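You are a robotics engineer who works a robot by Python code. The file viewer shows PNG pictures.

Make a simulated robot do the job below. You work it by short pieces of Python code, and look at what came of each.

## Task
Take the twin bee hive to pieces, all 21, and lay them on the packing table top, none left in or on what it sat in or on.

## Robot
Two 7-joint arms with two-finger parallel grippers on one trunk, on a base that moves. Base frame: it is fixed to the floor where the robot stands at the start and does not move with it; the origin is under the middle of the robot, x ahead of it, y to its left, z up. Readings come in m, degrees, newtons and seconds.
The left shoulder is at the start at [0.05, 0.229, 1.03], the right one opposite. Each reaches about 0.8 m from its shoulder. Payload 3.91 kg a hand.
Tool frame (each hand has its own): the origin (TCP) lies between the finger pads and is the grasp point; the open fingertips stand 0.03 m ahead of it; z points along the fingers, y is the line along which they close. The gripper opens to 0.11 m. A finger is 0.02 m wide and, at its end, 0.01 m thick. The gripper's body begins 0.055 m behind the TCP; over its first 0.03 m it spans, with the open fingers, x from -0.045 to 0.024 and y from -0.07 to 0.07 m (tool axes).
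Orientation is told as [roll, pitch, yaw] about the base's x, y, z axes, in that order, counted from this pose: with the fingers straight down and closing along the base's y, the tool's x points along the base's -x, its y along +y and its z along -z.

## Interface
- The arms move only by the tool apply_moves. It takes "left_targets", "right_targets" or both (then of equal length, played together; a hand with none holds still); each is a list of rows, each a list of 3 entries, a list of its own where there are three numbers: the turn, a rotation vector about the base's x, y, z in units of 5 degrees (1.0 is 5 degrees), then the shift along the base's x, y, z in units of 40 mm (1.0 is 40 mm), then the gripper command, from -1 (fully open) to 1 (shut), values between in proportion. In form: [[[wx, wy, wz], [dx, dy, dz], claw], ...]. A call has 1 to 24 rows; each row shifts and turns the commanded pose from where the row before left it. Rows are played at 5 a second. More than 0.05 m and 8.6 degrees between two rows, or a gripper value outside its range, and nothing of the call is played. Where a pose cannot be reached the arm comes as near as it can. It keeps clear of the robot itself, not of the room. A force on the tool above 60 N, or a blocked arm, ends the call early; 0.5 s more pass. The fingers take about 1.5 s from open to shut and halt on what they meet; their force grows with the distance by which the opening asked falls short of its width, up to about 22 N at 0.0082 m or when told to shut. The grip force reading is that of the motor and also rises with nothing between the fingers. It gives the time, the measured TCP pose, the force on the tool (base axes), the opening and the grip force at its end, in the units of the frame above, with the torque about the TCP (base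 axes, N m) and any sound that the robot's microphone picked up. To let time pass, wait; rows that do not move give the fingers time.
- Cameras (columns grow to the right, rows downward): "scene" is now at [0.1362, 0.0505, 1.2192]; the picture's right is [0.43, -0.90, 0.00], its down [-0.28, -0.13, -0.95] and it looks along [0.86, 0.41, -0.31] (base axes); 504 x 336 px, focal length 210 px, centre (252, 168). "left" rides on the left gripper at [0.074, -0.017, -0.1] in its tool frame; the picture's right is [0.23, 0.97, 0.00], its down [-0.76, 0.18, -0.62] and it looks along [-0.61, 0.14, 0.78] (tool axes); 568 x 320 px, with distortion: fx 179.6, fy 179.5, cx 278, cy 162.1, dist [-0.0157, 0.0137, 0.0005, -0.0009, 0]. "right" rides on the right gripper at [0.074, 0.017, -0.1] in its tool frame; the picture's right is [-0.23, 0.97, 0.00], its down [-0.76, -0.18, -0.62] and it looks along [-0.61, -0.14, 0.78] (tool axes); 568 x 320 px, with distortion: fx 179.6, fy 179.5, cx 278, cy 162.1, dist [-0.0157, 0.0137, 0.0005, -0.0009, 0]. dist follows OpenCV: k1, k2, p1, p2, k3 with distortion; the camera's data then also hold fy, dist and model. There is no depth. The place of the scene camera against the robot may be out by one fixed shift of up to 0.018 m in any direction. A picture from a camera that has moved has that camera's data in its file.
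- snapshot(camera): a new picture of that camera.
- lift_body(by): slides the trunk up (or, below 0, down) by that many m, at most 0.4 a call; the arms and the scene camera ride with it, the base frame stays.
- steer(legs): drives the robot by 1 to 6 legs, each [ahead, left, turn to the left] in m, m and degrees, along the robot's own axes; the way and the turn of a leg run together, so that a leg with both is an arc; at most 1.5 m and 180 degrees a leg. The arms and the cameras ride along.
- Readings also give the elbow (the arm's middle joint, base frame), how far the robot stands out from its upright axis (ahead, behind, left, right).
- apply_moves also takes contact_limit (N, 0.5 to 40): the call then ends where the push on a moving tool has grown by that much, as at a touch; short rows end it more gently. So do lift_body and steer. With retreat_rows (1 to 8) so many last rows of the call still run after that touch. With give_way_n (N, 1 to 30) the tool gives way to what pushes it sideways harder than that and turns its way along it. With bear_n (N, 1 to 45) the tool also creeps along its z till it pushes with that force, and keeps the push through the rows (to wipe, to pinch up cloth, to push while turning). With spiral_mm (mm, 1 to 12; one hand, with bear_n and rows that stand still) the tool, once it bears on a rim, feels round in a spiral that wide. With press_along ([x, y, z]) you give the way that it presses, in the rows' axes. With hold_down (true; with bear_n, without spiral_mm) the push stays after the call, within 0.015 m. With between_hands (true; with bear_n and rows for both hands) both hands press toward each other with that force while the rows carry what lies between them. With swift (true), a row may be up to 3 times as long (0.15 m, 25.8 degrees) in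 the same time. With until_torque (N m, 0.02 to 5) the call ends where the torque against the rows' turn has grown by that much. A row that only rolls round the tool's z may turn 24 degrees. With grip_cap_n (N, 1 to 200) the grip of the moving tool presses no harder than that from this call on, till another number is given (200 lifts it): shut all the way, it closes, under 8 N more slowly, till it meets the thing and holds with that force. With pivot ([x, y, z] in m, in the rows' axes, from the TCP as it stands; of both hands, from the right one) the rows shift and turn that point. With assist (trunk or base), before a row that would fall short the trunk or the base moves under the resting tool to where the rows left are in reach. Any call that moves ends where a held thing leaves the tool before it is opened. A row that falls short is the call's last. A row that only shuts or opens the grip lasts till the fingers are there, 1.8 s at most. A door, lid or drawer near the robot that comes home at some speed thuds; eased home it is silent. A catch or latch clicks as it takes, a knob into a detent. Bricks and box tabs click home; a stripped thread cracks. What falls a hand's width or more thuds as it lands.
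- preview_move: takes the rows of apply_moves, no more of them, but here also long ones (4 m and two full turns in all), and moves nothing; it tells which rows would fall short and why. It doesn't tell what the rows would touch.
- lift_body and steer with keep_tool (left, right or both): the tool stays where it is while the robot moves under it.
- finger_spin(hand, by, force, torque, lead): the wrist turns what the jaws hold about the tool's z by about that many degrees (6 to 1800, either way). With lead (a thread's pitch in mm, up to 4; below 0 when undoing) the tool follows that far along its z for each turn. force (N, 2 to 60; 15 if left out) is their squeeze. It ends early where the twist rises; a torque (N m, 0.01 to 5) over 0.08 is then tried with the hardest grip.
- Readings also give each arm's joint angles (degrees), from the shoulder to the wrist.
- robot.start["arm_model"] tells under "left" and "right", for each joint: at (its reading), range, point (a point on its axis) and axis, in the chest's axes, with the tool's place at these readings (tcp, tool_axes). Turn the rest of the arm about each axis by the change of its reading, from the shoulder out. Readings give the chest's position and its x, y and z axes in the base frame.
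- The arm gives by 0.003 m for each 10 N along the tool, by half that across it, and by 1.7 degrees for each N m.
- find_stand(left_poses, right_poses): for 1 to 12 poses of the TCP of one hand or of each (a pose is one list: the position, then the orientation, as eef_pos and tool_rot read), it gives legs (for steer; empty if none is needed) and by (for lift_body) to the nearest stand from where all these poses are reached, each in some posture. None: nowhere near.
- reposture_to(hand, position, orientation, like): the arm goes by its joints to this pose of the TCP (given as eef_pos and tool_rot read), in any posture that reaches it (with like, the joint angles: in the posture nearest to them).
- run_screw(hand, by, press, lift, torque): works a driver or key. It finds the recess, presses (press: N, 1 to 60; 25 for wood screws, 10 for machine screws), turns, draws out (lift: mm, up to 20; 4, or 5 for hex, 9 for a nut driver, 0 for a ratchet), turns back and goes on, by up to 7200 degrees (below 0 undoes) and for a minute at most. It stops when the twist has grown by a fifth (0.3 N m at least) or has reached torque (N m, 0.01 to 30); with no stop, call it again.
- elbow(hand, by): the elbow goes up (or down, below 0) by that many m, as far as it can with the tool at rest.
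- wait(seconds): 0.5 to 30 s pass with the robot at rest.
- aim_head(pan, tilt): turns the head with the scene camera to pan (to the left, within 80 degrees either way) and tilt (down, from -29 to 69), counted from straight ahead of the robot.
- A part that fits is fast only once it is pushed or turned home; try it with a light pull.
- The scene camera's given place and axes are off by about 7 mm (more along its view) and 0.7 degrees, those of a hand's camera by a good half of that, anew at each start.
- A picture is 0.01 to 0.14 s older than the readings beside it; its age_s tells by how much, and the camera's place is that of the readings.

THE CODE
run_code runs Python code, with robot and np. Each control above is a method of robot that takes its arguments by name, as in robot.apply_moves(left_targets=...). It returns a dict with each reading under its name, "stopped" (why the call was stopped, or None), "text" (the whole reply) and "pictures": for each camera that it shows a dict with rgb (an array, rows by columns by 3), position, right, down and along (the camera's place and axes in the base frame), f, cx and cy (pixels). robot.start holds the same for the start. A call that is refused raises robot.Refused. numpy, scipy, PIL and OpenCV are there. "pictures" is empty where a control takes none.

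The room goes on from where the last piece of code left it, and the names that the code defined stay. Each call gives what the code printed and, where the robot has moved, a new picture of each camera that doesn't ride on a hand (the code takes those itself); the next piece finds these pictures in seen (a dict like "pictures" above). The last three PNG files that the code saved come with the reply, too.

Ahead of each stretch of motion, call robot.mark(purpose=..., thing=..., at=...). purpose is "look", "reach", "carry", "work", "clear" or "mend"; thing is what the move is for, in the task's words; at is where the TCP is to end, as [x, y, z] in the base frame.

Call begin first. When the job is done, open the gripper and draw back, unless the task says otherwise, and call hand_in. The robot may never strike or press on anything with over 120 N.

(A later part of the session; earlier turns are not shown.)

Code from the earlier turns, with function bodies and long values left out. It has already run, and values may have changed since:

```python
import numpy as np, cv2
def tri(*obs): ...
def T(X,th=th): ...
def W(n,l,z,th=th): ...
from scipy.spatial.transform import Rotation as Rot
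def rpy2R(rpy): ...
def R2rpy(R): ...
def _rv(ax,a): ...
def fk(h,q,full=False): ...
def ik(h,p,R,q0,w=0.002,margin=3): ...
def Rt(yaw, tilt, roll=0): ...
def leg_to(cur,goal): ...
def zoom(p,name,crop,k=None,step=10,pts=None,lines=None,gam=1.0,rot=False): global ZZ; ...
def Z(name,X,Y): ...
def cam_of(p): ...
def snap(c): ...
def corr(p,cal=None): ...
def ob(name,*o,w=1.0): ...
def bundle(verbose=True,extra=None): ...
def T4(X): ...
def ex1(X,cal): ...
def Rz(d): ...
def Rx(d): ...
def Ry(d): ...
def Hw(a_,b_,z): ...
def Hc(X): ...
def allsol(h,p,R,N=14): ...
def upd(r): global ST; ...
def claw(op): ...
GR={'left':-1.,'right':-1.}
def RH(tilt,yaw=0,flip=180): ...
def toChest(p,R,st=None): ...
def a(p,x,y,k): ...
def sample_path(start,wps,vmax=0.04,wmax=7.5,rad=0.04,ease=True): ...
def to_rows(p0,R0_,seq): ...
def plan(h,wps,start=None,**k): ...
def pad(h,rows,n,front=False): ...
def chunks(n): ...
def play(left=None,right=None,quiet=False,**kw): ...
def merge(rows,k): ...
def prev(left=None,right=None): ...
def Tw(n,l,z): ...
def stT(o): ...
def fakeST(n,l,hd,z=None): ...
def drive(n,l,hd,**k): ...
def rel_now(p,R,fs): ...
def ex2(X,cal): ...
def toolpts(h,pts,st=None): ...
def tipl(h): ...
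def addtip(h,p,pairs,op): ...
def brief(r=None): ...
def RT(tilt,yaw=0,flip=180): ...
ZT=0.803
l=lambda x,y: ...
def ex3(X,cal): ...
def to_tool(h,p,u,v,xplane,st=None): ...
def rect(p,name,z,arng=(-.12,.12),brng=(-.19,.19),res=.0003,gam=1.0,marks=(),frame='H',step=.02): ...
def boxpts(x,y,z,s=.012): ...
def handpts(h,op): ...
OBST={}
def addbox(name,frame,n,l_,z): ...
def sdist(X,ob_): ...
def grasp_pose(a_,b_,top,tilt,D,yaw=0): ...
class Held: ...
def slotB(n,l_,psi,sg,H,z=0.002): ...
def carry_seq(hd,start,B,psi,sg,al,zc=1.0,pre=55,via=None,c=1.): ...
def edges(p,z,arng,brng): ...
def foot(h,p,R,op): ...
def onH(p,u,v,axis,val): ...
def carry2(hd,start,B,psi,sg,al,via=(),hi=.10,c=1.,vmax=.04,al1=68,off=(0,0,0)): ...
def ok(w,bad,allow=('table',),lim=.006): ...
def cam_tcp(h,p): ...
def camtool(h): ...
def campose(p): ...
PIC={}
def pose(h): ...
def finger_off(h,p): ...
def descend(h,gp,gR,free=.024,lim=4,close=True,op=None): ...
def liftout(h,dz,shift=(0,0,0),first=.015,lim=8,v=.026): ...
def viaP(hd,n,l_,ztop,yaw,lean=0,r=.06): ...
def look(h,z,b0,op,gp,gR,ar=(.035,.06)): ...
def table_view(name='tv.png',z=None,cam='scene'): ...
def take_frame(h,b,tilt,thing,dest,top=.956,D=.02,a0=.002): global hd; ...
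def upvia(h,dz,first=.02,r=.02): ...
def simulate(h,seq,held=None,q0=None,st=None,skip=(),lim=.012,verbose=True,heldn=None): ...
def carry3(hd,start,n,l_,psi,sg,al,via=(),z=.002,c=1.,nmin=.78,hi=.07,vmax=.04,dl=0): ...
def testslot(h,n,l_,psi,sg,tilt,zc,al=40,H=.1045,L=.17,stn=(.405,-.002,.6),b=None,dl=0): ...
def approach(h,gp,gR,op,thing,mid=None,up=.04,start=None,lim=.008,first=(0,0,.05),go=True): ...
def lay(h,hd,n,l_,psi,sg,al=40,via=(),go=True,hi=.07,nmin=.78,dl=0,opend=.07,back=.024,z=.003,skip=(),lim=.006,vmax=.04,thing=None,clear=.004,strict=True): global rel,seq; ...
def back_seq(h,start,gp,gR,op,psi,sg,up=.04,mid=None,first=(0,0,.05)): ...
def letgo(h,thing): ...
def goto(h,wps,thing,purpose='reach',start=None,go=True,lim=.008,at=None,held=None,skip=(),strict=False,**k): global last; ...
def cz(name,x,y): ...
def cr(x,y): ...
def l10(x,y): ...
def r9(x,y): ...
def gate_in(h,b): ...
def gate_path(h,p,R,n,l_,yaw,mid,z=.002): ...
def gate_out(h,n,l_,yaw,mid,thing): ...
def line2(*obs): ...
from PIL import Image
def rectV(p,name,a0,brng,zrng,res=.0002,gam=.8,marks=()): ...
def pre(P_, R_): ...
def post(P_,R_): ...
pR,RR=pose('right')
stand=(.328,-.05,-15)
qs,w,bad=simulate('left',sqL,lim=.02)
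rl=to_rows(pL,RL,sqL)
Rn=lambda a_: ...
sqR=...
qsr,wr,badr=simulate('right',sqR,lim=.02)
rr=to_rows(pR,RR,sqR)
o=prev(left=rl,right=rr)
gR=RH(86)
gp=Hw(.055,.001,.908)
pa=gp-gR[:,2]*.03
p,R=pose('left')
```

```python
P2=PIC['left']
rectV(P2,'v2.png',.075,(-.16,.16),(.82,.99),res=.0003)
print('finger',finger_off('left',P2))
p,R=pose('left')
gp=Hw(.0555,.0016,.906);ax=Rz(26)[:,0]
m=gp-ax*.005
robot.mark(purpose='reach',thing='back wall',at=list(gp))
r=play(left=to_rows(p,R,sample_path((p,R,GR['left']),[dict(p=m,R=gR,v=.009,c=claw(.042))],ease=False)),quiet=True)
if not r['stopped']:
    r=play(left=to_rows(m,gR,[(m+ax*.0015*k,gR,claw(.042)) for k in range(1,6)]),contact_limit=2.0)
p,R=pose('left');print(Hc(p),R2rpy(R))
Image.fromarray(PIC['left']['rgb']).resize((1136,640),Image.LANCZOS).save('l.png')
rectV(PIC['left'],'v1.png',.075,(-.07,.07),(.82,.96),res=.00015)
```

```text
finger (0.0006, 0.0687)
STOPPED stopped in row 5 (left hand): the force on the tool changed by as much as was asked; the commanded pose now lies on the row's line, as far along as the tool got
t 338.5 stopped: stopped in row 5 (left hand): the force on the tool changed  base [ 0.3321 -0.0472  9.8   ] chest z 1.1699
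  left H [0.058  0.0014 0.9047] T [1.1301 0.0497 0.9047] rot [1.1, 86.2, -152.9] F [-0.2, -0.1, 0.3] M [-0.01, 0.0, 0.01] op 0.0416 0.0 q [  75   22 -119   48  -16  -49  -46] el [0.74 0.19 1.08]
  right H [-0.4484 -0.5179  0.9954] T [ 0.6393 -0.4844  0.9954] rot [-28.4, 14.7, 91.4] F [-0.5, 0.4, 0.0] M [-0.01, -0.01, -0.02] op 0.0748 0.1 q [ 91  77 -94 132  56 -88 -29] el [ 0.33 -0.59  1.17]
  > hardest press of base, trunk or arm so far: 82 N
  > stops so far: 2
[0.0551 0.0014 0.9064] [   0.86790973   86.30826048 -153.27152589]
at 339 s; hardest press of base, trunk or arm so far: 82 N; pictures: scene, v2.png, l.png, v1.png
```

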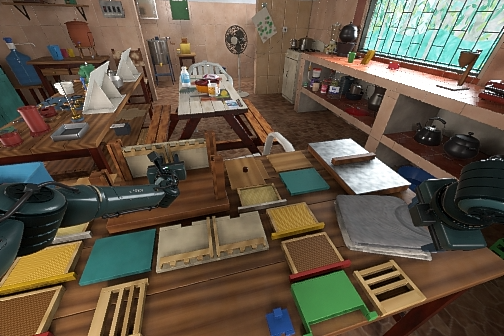

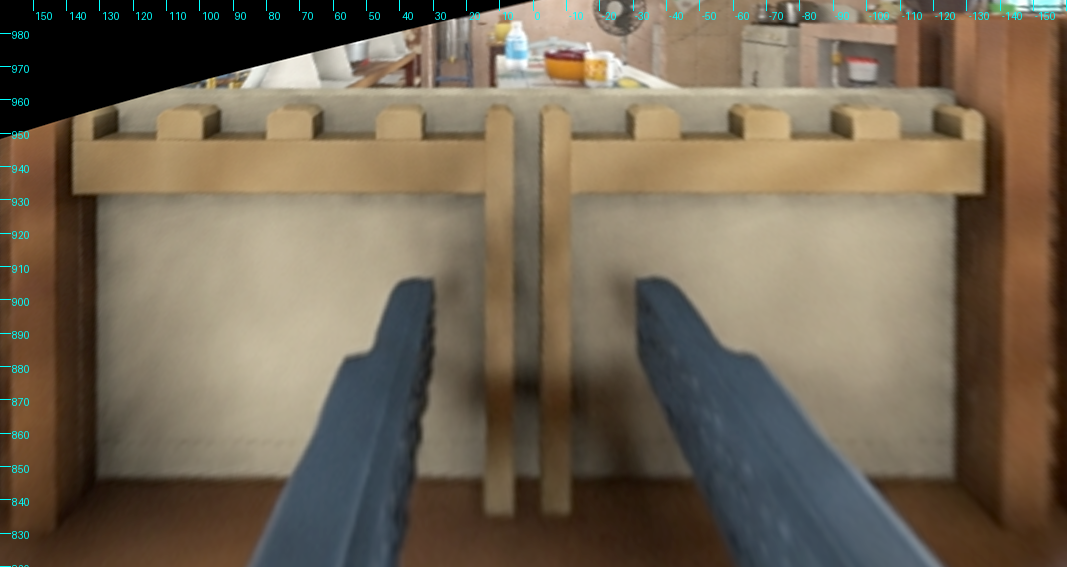

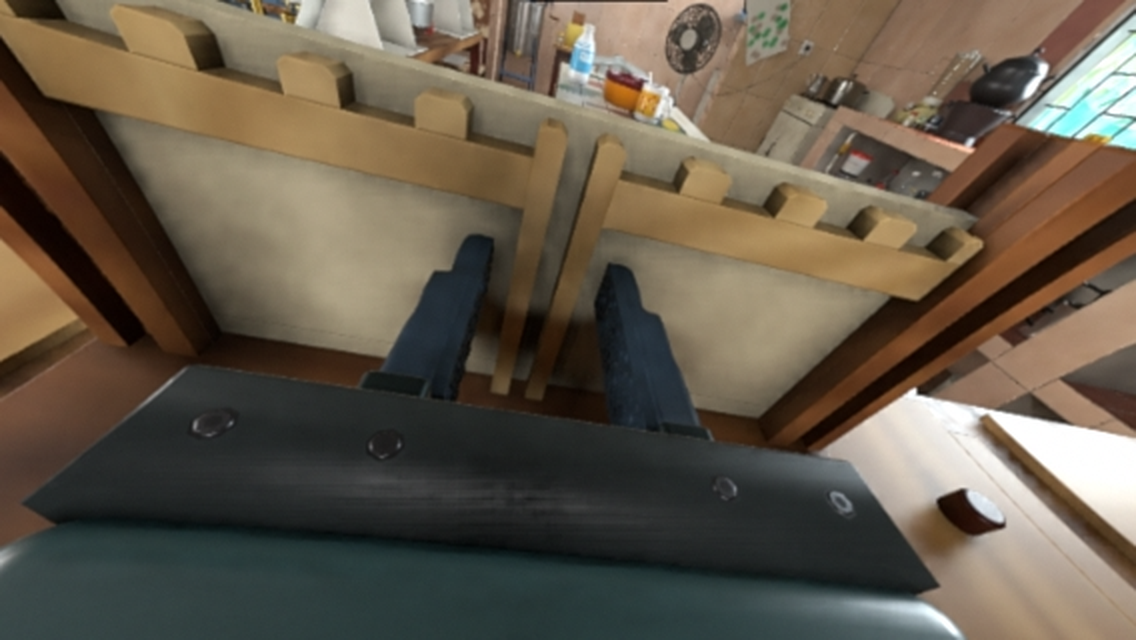

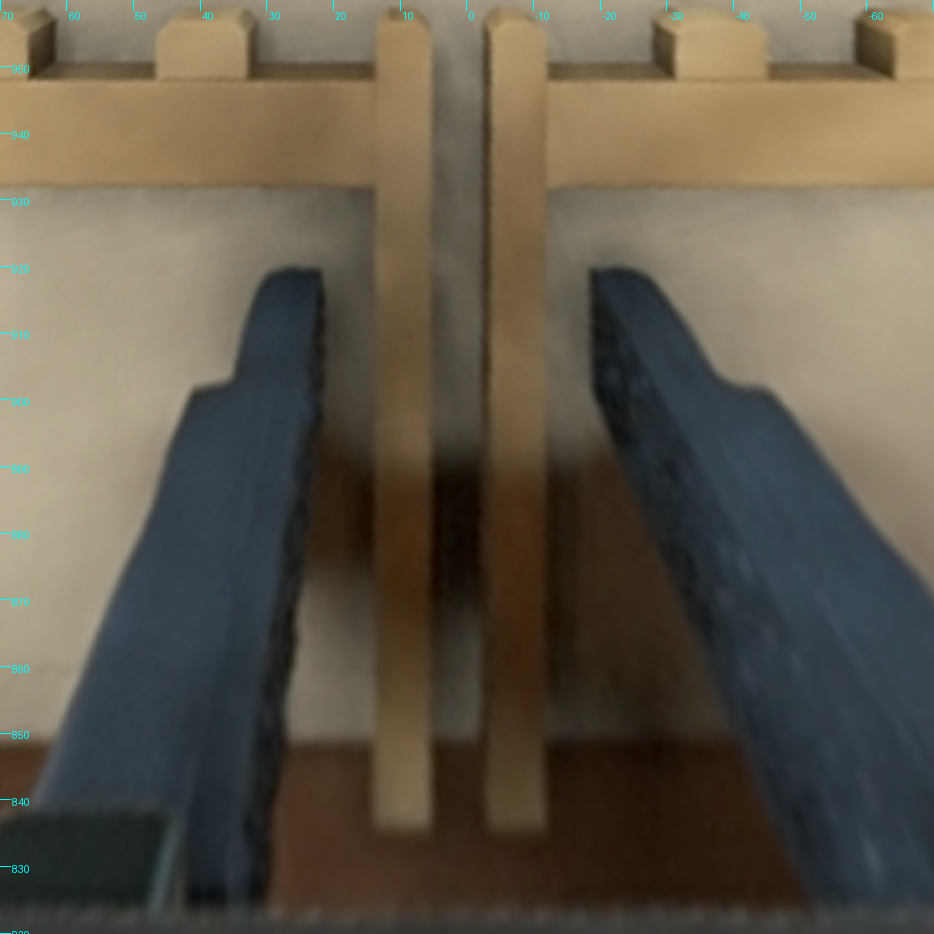

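```python
print('rot err',np.degrees(Rot.from_matrix(R@gR.T).as_rotvec()).round(2))
robot.mark(purpose='reach',thing='back wall',at=list(gp))
r=play(left=[[[0,0,0],[0,0,0],1.0]])
pG,RG=pose('left');PG=PIC['left']
if .021<r['left_opening']<.029:
    robot.mark(purpose='carry',thing='back wall',at=list(pG+[0,0,.17]))
    r=play(left=to_rows(pG,RG,sample_path((pG,RG,1.),[dict(p=pG+[0,0,.015],v=.005)],ease=False)),contact_limit=8)
p,R=pose('left');print(Hc(pG),Hc(p))
Image.fromarray(np.vstack([PG['rgb'],PIC['left']['rgb']])).resize((1136,1280),Image.LANCZOS).save('l.png')
```

```text
rot err [ 0.08 -0.3  -0.14]
t 339.3 stopped:  base [ 0.3321 -0.0472  9.8   ] chest z 1.1699
  left H [0.0579 0.0014 0.9049] T [1.13   0.0497 0.9049] rot [1.2, 86.2, -152.8] F [-1.3, -0.6, -0.1] M [0.04, -0.01, 0.01] op 0.0254 21.5 q [  75   22 -119   48  -16  -49  -46] el [0.74 0.19 1.08]
  right H [-0.4484 -0.5179  0.9954] T [ 0.6393 -0.4844  0.9954] rot [-28.4, 14.7, 91.4] F [-0.4, 0.5, 0.7] M [0.01, -0.01, -0.01] op 0.0748 0.2 q [ 91  77 -94 132  56 -88 -29] el [ 0.33 -0.59  1.17]
  > hardest press of base, trunk or arm so far: 82 N
  > stops so far: 2
t 340.6 stopped:  base [ 0.3321 -0.0472  9.8   ] chest z 1.1699
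  left H [0.0557 0.0003 0.9201] T [1.1278 0.0485 0.9201] rot [1.4, 86.0, -152.7] F [-0.2, 0.3, -1.8] M [-0.03, 0.02, -0.12] op 0.0254 21.9 q [  77   24 -119   51  -14  -50  -48] el [0.74 0.2  1.1 ]
  right H [-0.4482 -0.5179  0.9954] T [ 0.6395 -0.4844  0.9954] rot [-28.3, 14.7, 91.4] F [0.6, -0.1, -0.4] M [0.03, 0.01, 0.02] op 0.0748 0.1 q [ 91  77 -94 132  56 -88 -29] el [ 0.33 -0.59  1.17]
  > hardest press of base, trunk or arm so far: 82 N
  > stops so far: 2
[0.055  0.0014 0.9065] [0.0558 0.0032 0.9209]
at 341 s; hardest press of base, trunk or arm so far: 82 N; pictures: scene, l.png
```

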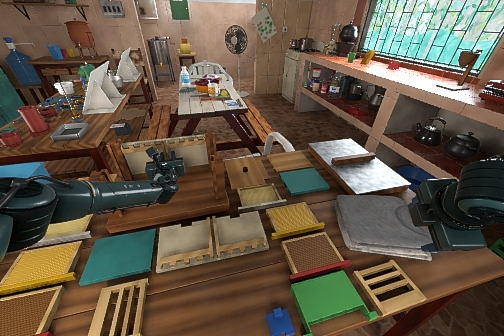

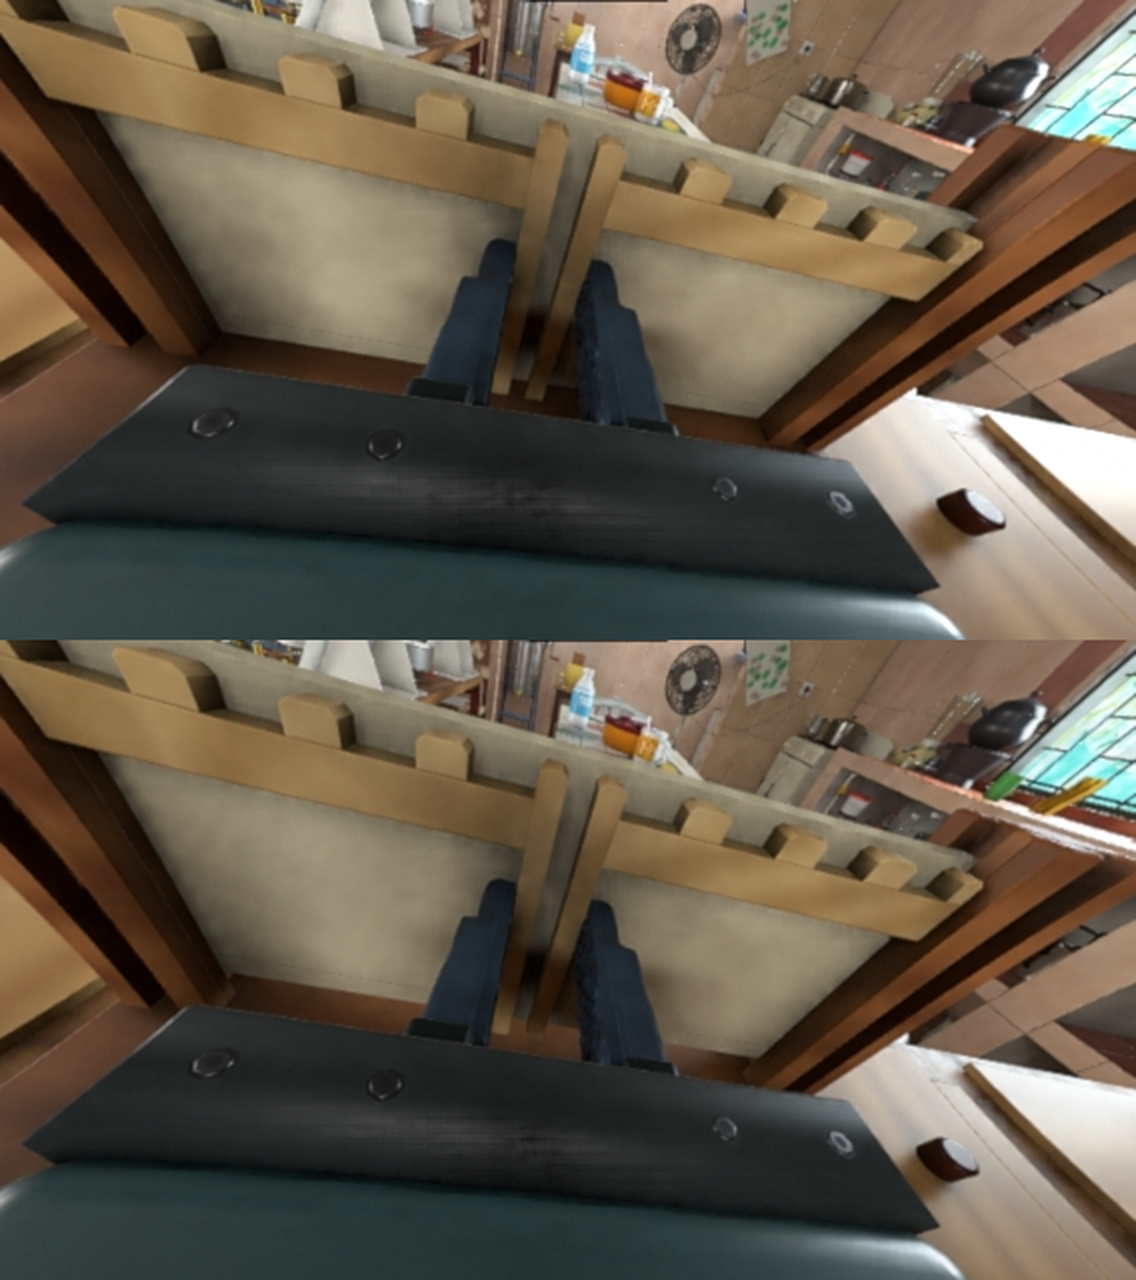

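```python
OBST.pop('wallB',None)
Wp=boxpts((.075,.0985),(-.1455,.1475),(.8355,.961),.012)
Wb=np.array([Hw(*x) for x in Wp]);heldB=(Wb-pG)@RG
Mrot=Rz(24.3)@Ry(90)@Rz(-26);RL_=Mrot@RG
ref=Hw(.0985,.001,.89825)   # middle of the outer face
def wall_at(n,l_,z,M=Mrot): return Tw(n,l_,z)+M@(pG-ref),M@RG
Mp=lambda a_,y_=24.3:Rz(y_)@Ry(a_)@Rz(-26)
top=pG+[0,0,.172]
p,R=pose('left')
sqA=sample_path((p,R,1.),[dict(p=top,R=RG,v=.022)])
def carryB(p,R,n=.695,l_=-.072):
    a1=wall_at(1.03,.03,1.075,Mp(25,25.5));a2=wall_at(.86,-.03,1.03,Mp(68));a3=wall_at(n,l_,ZT+.09);a4=wall_at(n,l_,ZT+.04)
    return sample_path((p,R,1.),[dict(p=a1[0],R=a1[1],r=.06),dict(p=a2[0],R=a2[1],r=.08),dict(p=a3[0],R=a3[1],r=.05),dict(p=a4[0],R=a4[1],v=.02)],vmax=.032,wmax=6)
sqB=carryB(top,RG)
qs,w,bad=simulate('left',sqA,heldB,lim=.02)
qs2,w2,bad2=simulate('left',sqB,heldB,q0=qs[-1],lim=.03)
o=prev(left=to_rows(p,R,sqA))
o2=robot.preview_move(left_targets=to_rows(p,R,[sqA[-1]]+sqB[1::2]+[sqB[-1]]));print(o2['text'])
if 'every row is in reach' in o['text'] and 'every row is in reach' in o2['text'] and not bad and ok(w2,bad2):
    robot.mark(purpose='carry',thing='back wall',at=list(wall_at(.695,-.072,ZT)[0]))
    r=play(left=to_rows(p,R,sqA))
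    pose('left');Image.fromarray(PIC['left']['rgb']).resize((1136,640),Image.LANCZOS).save('l.png')
```

```text
9 poses; unreachable [] 
 close: {('held', 'post11'): (-0.0071, 6), ('held', 'post1-1'): (-0.0071, 6)} 
 qmin [  79.   25. -119.   54.  -14.  -52.  -67.] qmax [  96.   33. -117.   71.    1.  -50.  -49.] qend [  96.   33. -117.   71.    1.  -52.  -67.]
22 poses; unreachable [] 
 close: {('held', 'post-1-1'): (0.0269, 5), ('held', 'gateR'): (0.02, 21), ('held', 'feedR'): (0.0202, 21), ('held', 'wallF'): (0.0094, 21), ('held', 'ladL'): (0.0289, 21), ('held', 'redR'): (0.028, 21)} 
 qmin [  93.   27. -117.   76.    6.  -81.  -97.] qmax [ 115.   42. -105.  114.   95.  -53.  -70.] qend [  93.   27. -112.  112.   89.  -69.  -81.]
9 rows: every row is in reach
every row is in reach
t 342.9 stopped:  base [ 0.3321 -0.0472  9.8   ] chest z 1.171
  left H [ 0.0565 -0.      1.0793] T [1.1286 0.0482 1.0793] rot [0.7, 86.6, -154.0] F [-0.3, 0.3, -1.9] M [-0.04, 0.05, 0.02] op 0.0254 22.0 q [  95   33 -116   70    0  -51  -67] el [0.74 0.24 1.19]
  right H [-0.4481 -0.5178  0.9953] T [ 0.6396 -0.4843  0.9953] rot [-28.3, 14.7, 91.4] F [0.1, 0.1, -0.1] M [0.01, -0.03, -0.02] op 0.0748 0.1 q [ 90  77 -94 132  56 -87 -28] el [ 0.33 -0.59  1.17]
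  > hardest press of base, trunk or arm so far: 82 N
  > stops so far: 2
at 343 s; hardest press of base, trunk or arm so far: 82 N; pictures: scene, l.png
```

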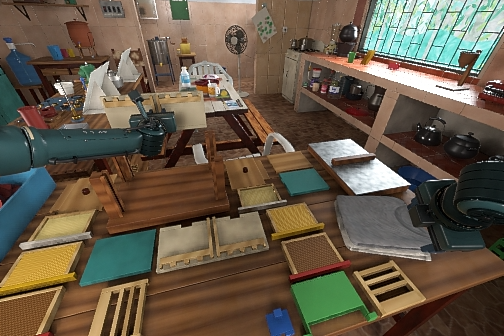

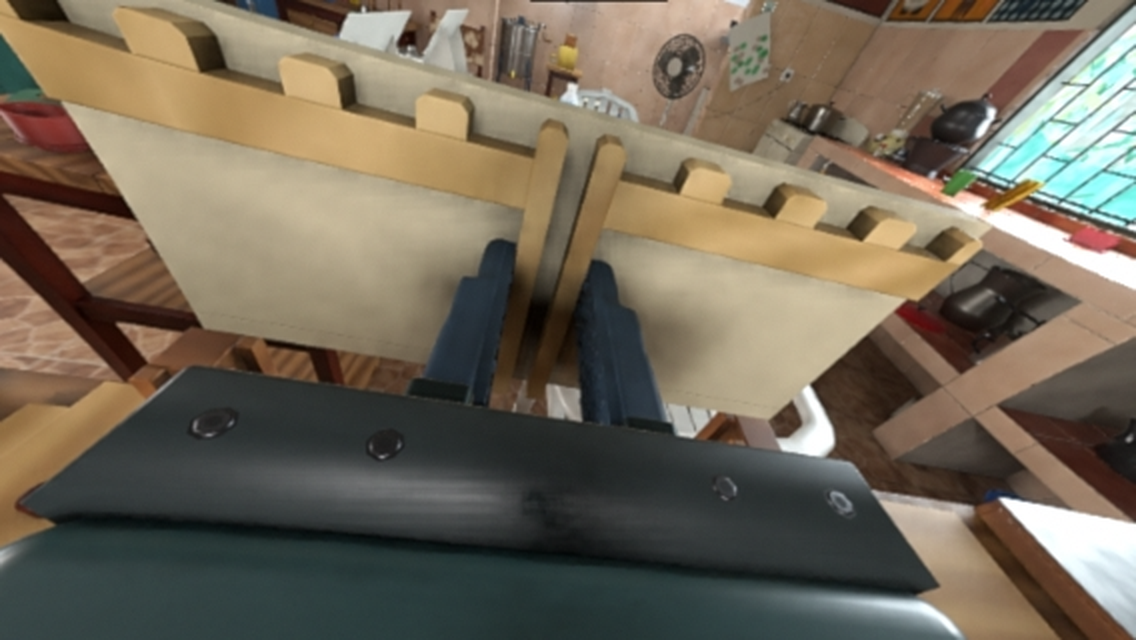

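```python
sc=snap('scene')
rect(sc,'v1.png',ZT+.01,(.55,.95),(-.30,.20),res=.0005,frame='T',step=.02,gam=.8,marks=[[(.632,-.2185),(.758,-.2185),(.758,.0745),(.632,.0745),(.632,-.2185)]])
Image.fromarray(sc['rgb'][125:245,75:255]).resize((1440,960),Image.LANCZOS).save('sc.png')
rectV(PIC['left'],'v2.png',.0864+.0008,(-.17,.17),(.99,1.15),res=.0003)
Image.fromarray(snap('right')['rgb']).resize((1136,640),Image.LANCZOS).save('r.png') if False else None
```

```text
at 343 s; hardest press of base, trunk or arm so far: 82 N; pictures: v1.png, sc.png, v2.png
```

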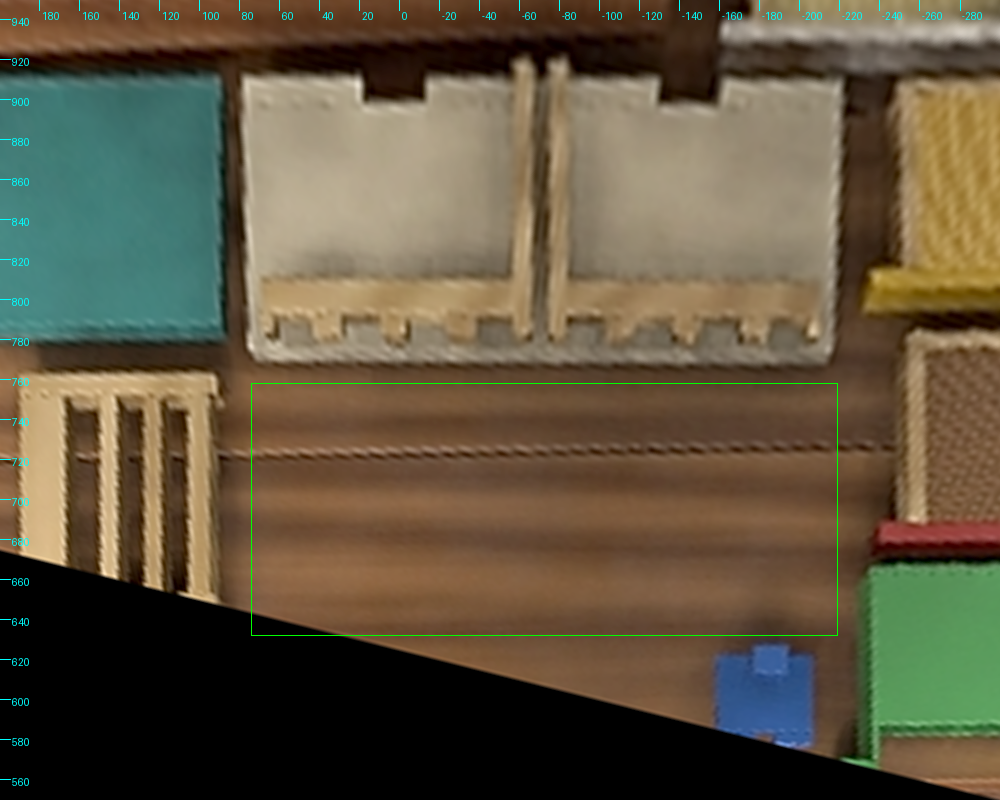

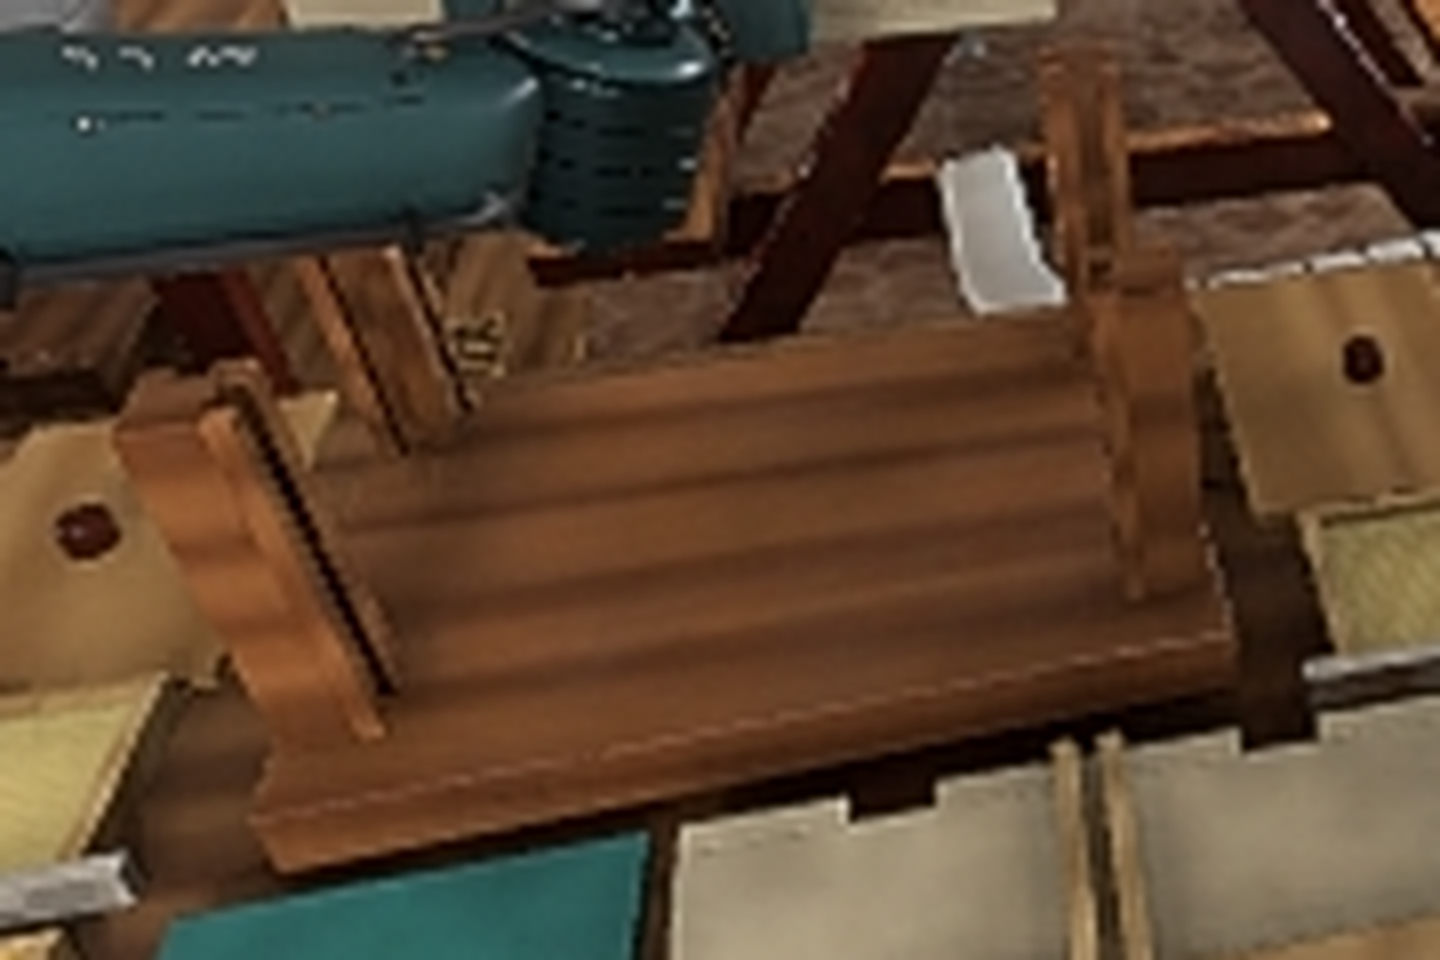

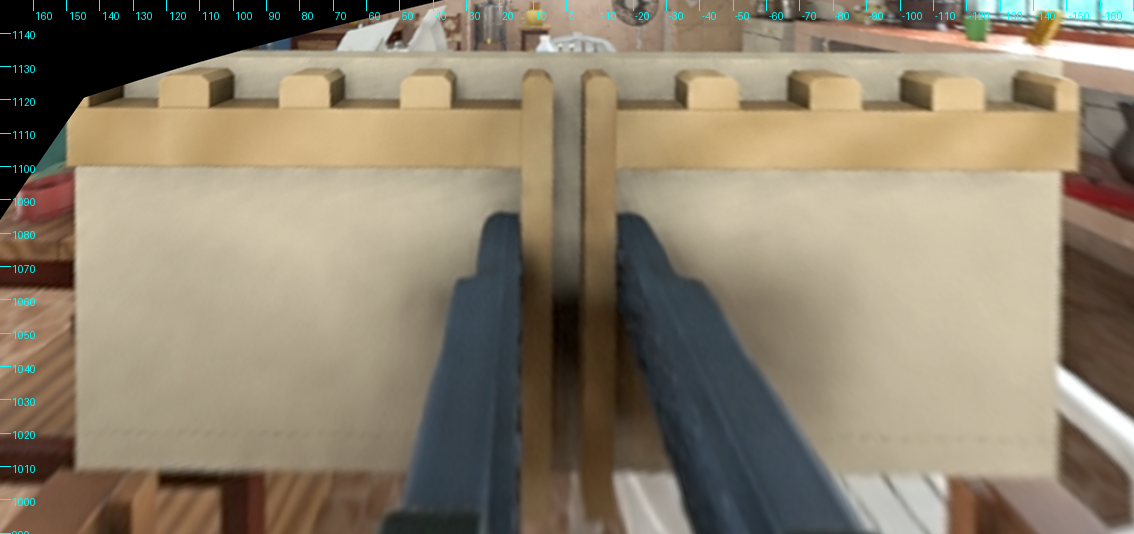

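```python
pc=corr(sc)
def ray(pc,u,v):
    d=np.array(pc['along'])+np.array(pc['right'])*(u-pc['cx'])/pc['f']+np.array(pc['down'])*(v-pc['cy'])/pc['f'];return d
for u,v in((135,168),(134.5,171.5)):
    d=ray(pc,u,v)
    for z in(.831,.803,.45,0):print((u,v),z,T4(pc['position']+d*(z-pc['position'][2])/d[2]).round(3))
Image.fromarray(sc['rgb'][145:190,105:165]).resize((1200,900),Image.BICUBIC).save('sc.png')
addbox('wallF','T',(.771,.903),(-.219,.076),(ZT,ZT+.033))
p,R=pose('left')
sqB=carryB(p,R,n=.699)
qs2,w2,bad2=simulate('left',sqB,heldB,lim=.03)
o=prev(left=to_rows(p,R,sqB))
```

```text
(135, 168) 0.831 [1.223 0.194 0.831]
(135, 168) 0.803 [1.266 0.21  0.803]
(135, 168) 0.45 [1.811 0.403 0.45 ]
(135, 168) 0 [2.506 0.648 0.   ]
(134.5, 171.5) 0.831 [1.198 0.192 0.831]
(134.5, 171.5) 0.803 [1.24  0.207 0.803]
(134.5, 171.5) 0.45 [1.768 0.398 0.45 ]
(134.5, 171.5) 0 [2.441 0.642 0.   ]
22 poses; unreachable [] 
 close: {('held', 'post-1-1'): (0.027, 5), ('held', 'feedR'): (0.0202, 21), ('held', 'wallF'): (0.0116, 21), ('held', 'ladL'): (0.0289, 21), ('held', 'redR'): (0.028, 21), ('held', 'gateR'): (0.0216, 21)} 
 qmin [  92.   27. -116.   76.    5.  -82.  -98.] qmax [ 114.   42. -104.  113.   94.  -53.  -71.] qend [  92.   27. -111.  111.   89.  -70.  -82.]
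22 rows: every row is in reach
at 343 s; hardest press of base, trunk or arm so far: 82 N; pictures: scene, sc.png
```

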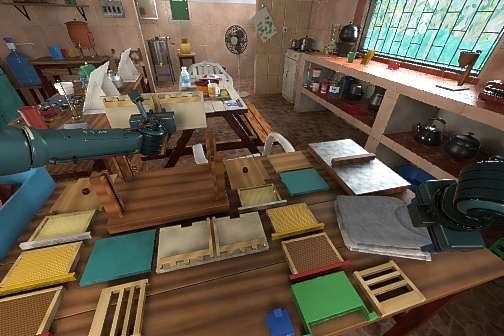

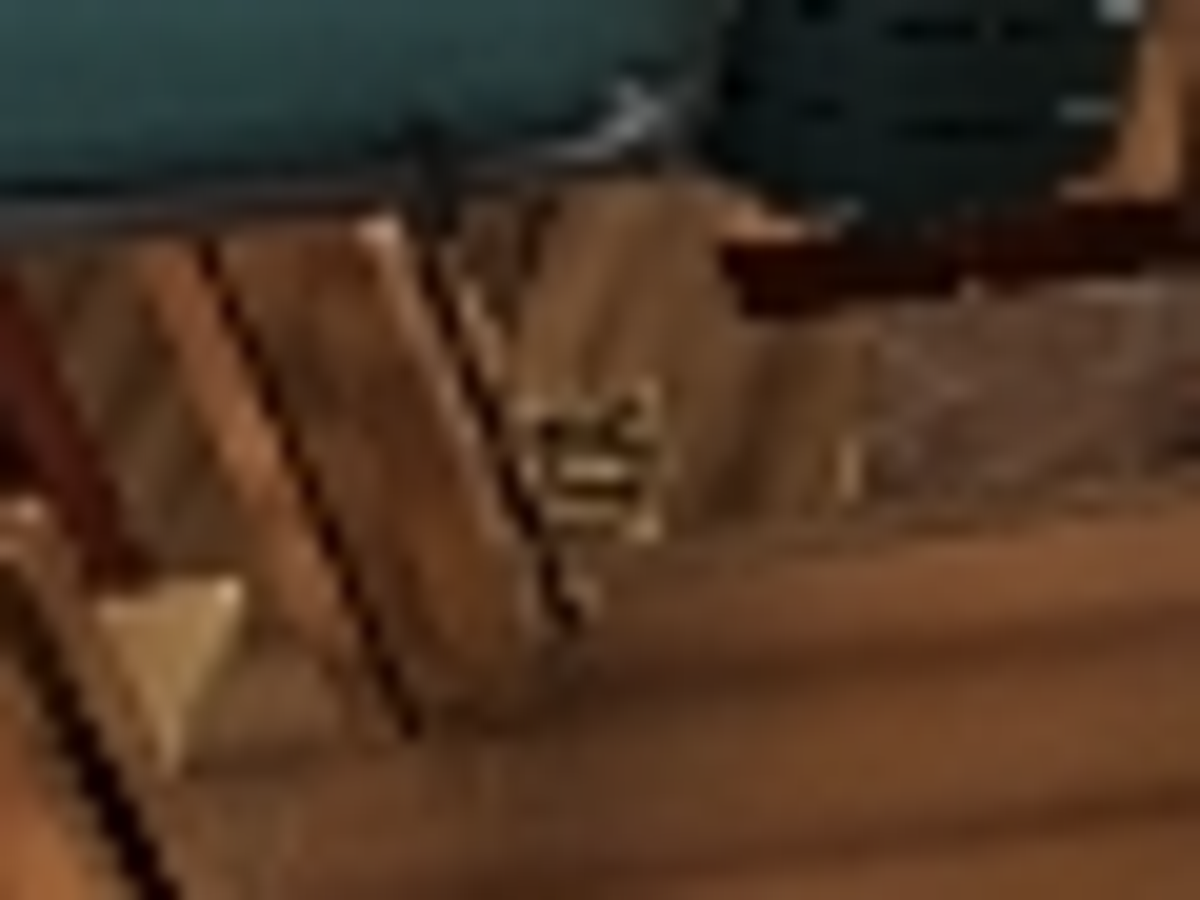

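```python
if 'every row is in reach' in o['text'] and ok(w2,bad2):
    robot.mark(purpose='carry',thing='back wall',at=list(wall_at(.699,-.072,ZT)[0]))
    r=play(left=to_rows(p,R,sqB))
    p,R=pose('left');print((T4(p)-T4(sqB[-1][0])).round(4),np.degrees(Rot.from_matrix(R@RL_.T).as_rotvec()).round(2))
    Image.fromarray(PIC['left']['rgb']).resize((1136,640),Image.LANCZOS).save('l.png')
    rect(PIC['left'],'v1.png',ZT+.01,(.55,.95),(-.30,.20),res=.0005,frame='T',step=.02,gam=.8,marks=[[(.636,-.2185),(.762,-.2185),(.762,.0745),(.636,.0745),(.636,-.2185)]])
    rect(PIC['left'],'v2.png',ZT+.04+.0125,(.55,.95),(-.30,.20),res=.0005,frame='T',step=.02,gam=.8,marks=[[(.636,-.2185),(.762,-.2185),(.762,.0745),(.636,.0745),(.636,-.2185)]])
```

```text
t 347.7 stopped:  base [ 0.3321 -0.0472  9.8   ] chest z 1.1711
  left H [-0.3683 -0.1085  0.885 ] T [ 0.7072 -0.0728  0.885 ] rot [-0.1, -3.4, -155.5] F [-0.5, -0.2, -1.7] M [-0.01, 0.0, 0.02] op 0.0254 21.5 q [  93   27 -112  111   88  -70  -82] el [0.74 0.21 1.18]
  right H [-0.4483 -0.5178  0.9954] T [ 0.6394 -0.4843  0.9954] rot [-28.3, 14.7, 91.4] F [-0.2, 0.0, 0.8] M [0.01, -0.01, 0.02] op 0.0748 0.0 q [ 90  77 -94 132  56 -87 -28] el [ 0.33 -0.59  1.17]
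  > hardest press of base, trunk or arm so far: 82 N
  > stops so far: 2
[-0.0014 -0.0008 -0.0005] [ 0.36 -0.15  0.14]
at 348 s; hardest press of base, trunk or arm so far: 82 N; pictures: scene, l.png, v1.png, v2.png
```

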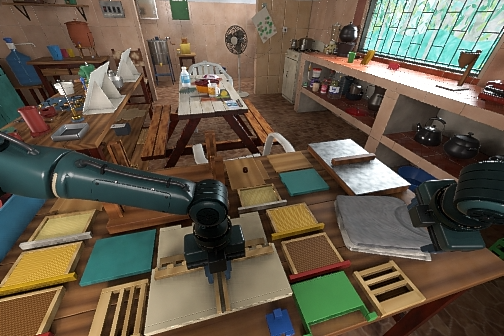

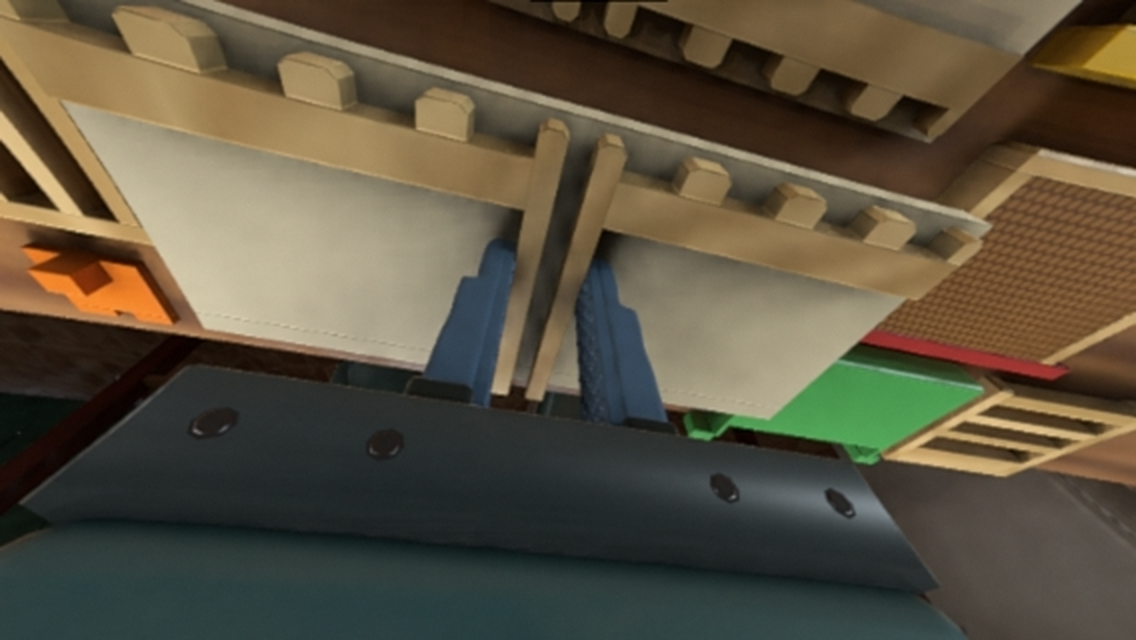

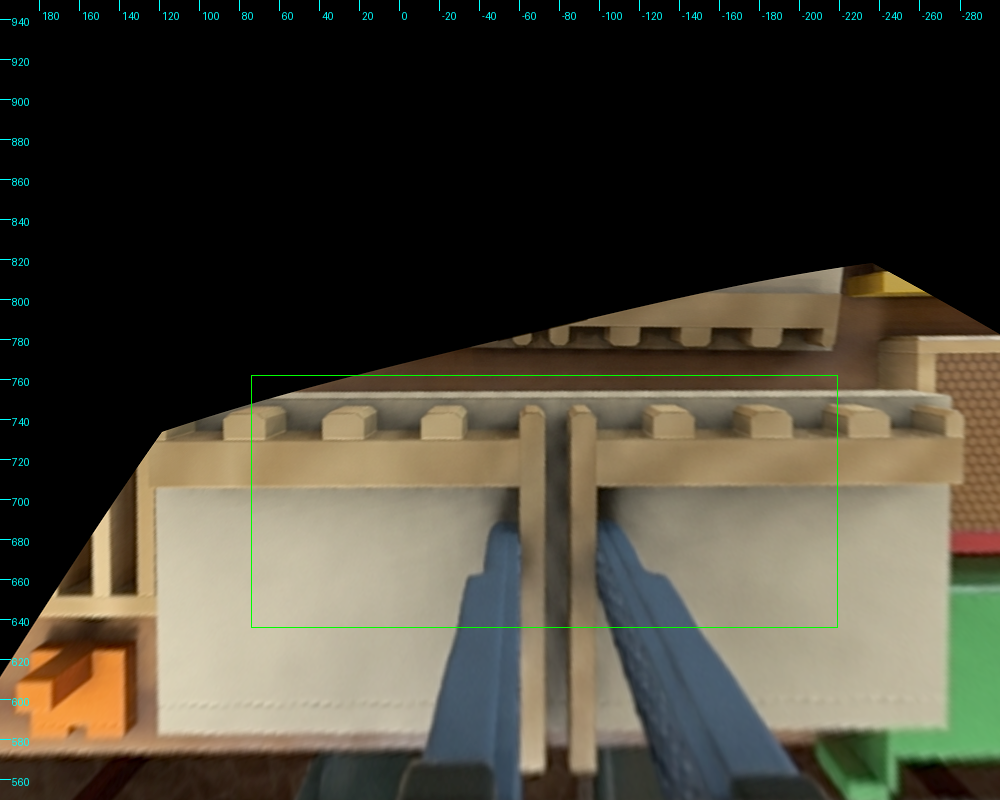

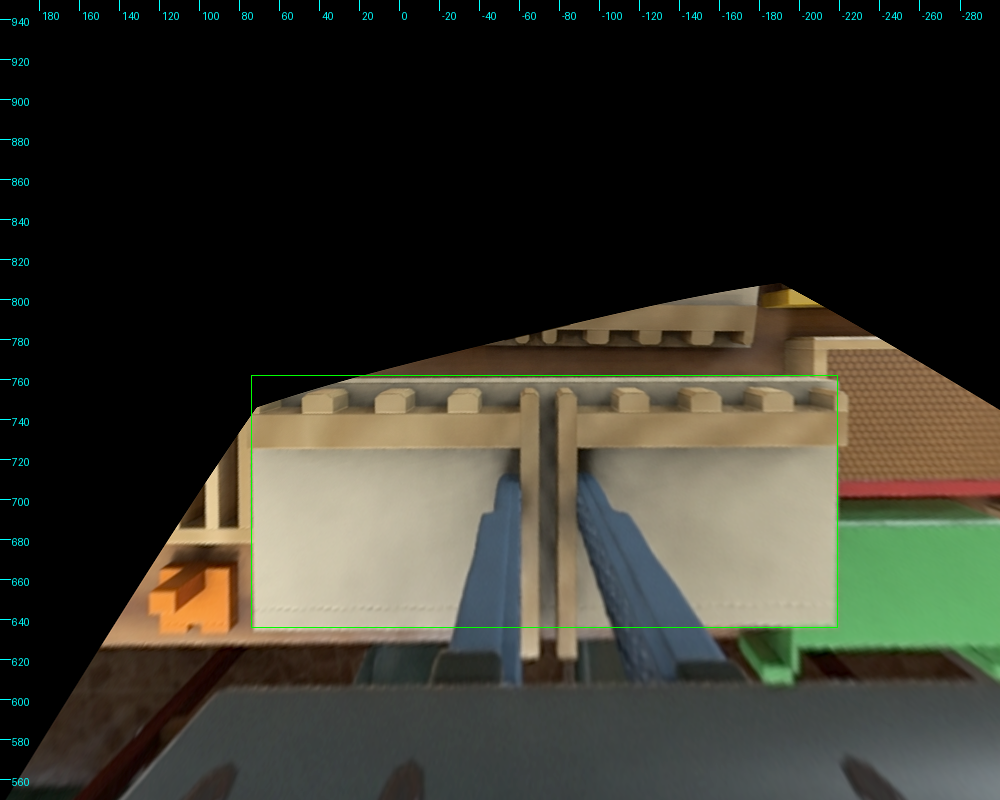

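```python
p,R=pose('left')
m,Rm_=wall_at(.702,-.072,ZT+.006)
robot.mark(purpose='carry',thing='back wall',at=list(m-[0,0,.006]))
r=play(left=to_rows(p,R,sample_path((p,R,1.),[dict(p=m,R=Rm_,v=.012)],ease=False)),quiet=True);print(r['left_wrist_force'])
if not r['stopped'] and r['left_wrist_force'][2]<1:
    r=play(left=[[[0,0,0],[0,0,-.0025/.04],1.0]]*4,contact_limit=3.0)
p,R=pose('left');print('underside over table',(p-m)[2]+.006)
Image.fromarray(PIC['left']['rgb']).resize((1136,640),Image.LANCZOS).save('l.png')
```

```text
[0.1, -0.3, -2.4]
t 350.7 stopped:  base [ 0.3321 -0.0472  9.8   ] chest z 1.1707
  left H [-0.3634 -0.1083  0.8428] T [ 0.7122 -0.0725  0.8428] rot [0.2, -3.7, -155.4] F [0.1, 1.2, -1.1] M [0.01, 0.12, -0.02] op 0.0254 22.3 q [  89   25 -115  107   85  -66  -83] el [0.74 0.2  1.16]
  right H [-0.4484 -0.5178  0.9953] T [ 0.6393 -0.4843  0.9953] rot [-28.3, 14.7, 91.4] F [1.1, -1.1, 0.1] M [0.03, -0.03, 0.02] op 0.0748 0.0 q [ 91  77 -94 132  56 -88 -29] el [ 0.33 -0.59  1.17]
  > hardest press of base, trunk or arm so far: 82 N
  > stops so far: 2
underside over table -0.003907787450562644
at 351 s; hardest press of base, trunk or arm so far: 82 N; pictures: scene, l.png
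```

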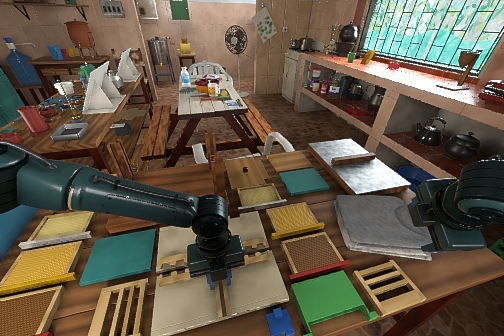

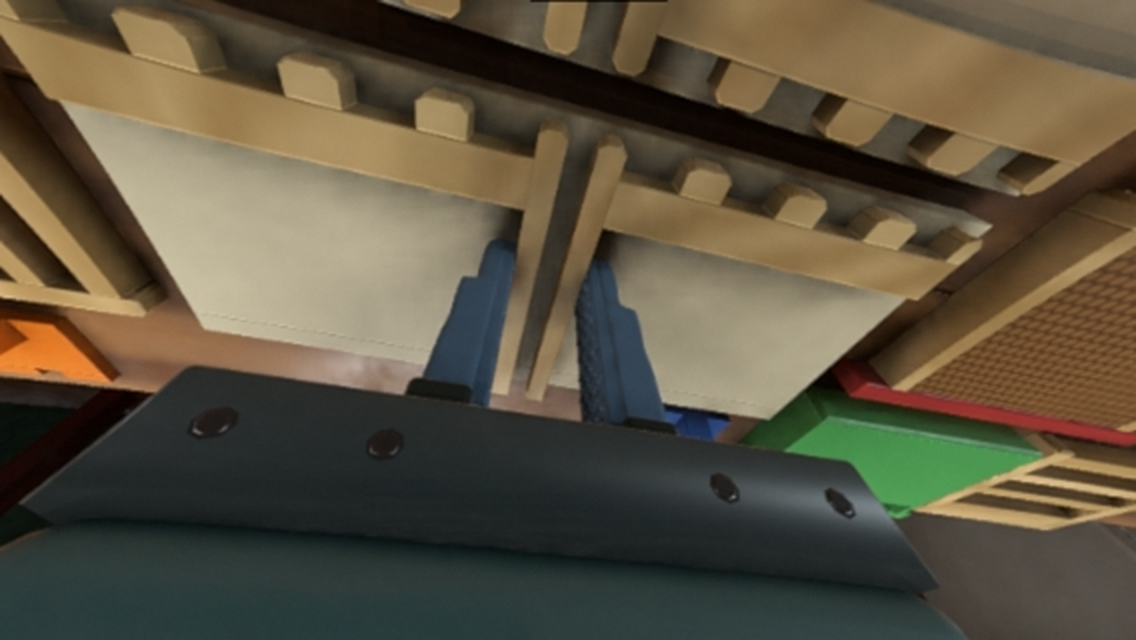

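```python
p,R=pose('left')
pe=Tw(.64,.20,1.06)
sq=sample_path((p,R,claw(.05)),[dict(p=p+[0,0,.07],r=.04,v=.03,c=claw(.06)),dict(p=pe,R=Rz(10)@R,c=claw(.075))])
qs,w,bad=simulate('left',sq,lim=.02)
rows=[[[0,0,0],[0,0,-.001/.04],1.0],[[0,0,0],[0,0,0],claw(.05)]]+to_rows(p,R,sq)
o=prev(left=rows)
if 'every row is in reach' in o['text'] and ok(w,bad):
    robot.mark(purpose='clear',thing='back wall',at=list(pe))
    r=play(left=rows);print(r['text'].split('head pan')[1])
    table_view()
    pose('left');pose('right')
    Image.fromarray(np.vstack([PIC['left']['rgb'],PIC['right']['rgb']])).resize((1136,1280),Image.LANCZOS).save('l.png')
    Image.fromarray(snap('scene')['rgb']).resize((1512,1008),Image.LANCZOS).save('sc.png')
```

```text
12 poses; unreachable [(9, np.float64(0.001), np.float64(0.3)), (10, np.float64(0.002), np.float64(0.6)), (11, np.float64(0.002), np.float64(0.4))] 
 close: {} 
 qmin [  30.   26. -114.  108.   86. -104. -108.] qmax [114. 104. -14. 142. 114. -67. -82.] qend [  30.  104.  -14.  142.  114.  -91. -108.]
14 rows: every row is in reach
at 351 s; hardest press of base, trunk or arm so far: 82 N; pictures: scene
```

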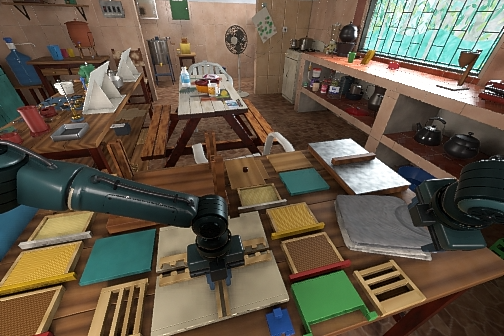

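```python
pe=Tw(.76,.22,1.04)
sq=sample_path((p,R,claw(.05)),[dict(p=p+[0,0,.07],r=.04,v=.03,c=claw(.06)),dict(p=pe,R=Rz(15)@R,c=claw(.075))])
qs,w,bad=simulate('left',sq,lim=.02)
rows=[[[0,0,0],[0,0,-.001/.04],1.0],[[0,0,0],[0,0,0],claw(.05)]]+to_rows(p,R,sq)
o=prev(left=rows)
if 'every row is in reach' in o['text'] and ok(w,bad):
    robot.mark(purpose='clear',thing='back wall',at=list(pe))
    r=play(left=rows);print(r['text'].split('head pan')[1])
    table_view()
    pose('left');pose('right')
    Image.fromarray(np.vstack([PIC['left']['rgb'],PIC['right']['rgb']])).resize((1136,1280),Image.LANCZOS).save('l.png')
    Image.fromarray(snap('scene')['rgb']).resize((1512,1008),Image.LANCZOS).save('sc.png')
```

```text
12 poses; unreachable [] 
 close: {} 
 qmin [  90.   26. -114.  108.   86.  -98. -114.] qmax [ 116.   82. -107.  124.  101.  -67.  -83.] qend [ 116.   82. -107.  119.  101.  -98. -114.]
14 rows: every row is in reach
t 354.4 stopped:  base [ 0.3321 -0.0472  9.8   ] chest z 1.1673
  left H [-0.3055  0.1838  1.0383] T [0.7614 0.2212 1.0383] rot [0.6, -4.0, -141.0] F [0.1, -0.5, 0.1] M [0.0, 0.0, 0.05] op 0.0743 0.0 q [ 114   82 -104  118  101  -98 -114] el [0.57 0.44 1.19]
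  right H [-0.4483 -0.5179  0.9953] T [ 0.6394 -0.4844  0.9953] rot [-28.3, 14.7, 91.4] F [0.8, -0.1, 0.3] M [0.02, -0.01, 0.02] op 0.0748 0.1 q [ 91  77 -94 132  57 -88 -29] el [ 0.33 -0.59  1.17]
  > hardest press of base, trunk or arm so far: 82 N
  > stops so far: 2
, tilt: [0.1, 36.0]
hardest press of base, trunk or arm so far: 82 N
stops so far: 2
at 354 s; hardest press of base, trunk or arm so far: 82 N; pictures: scene, tv.png, l.png, sc.png
```

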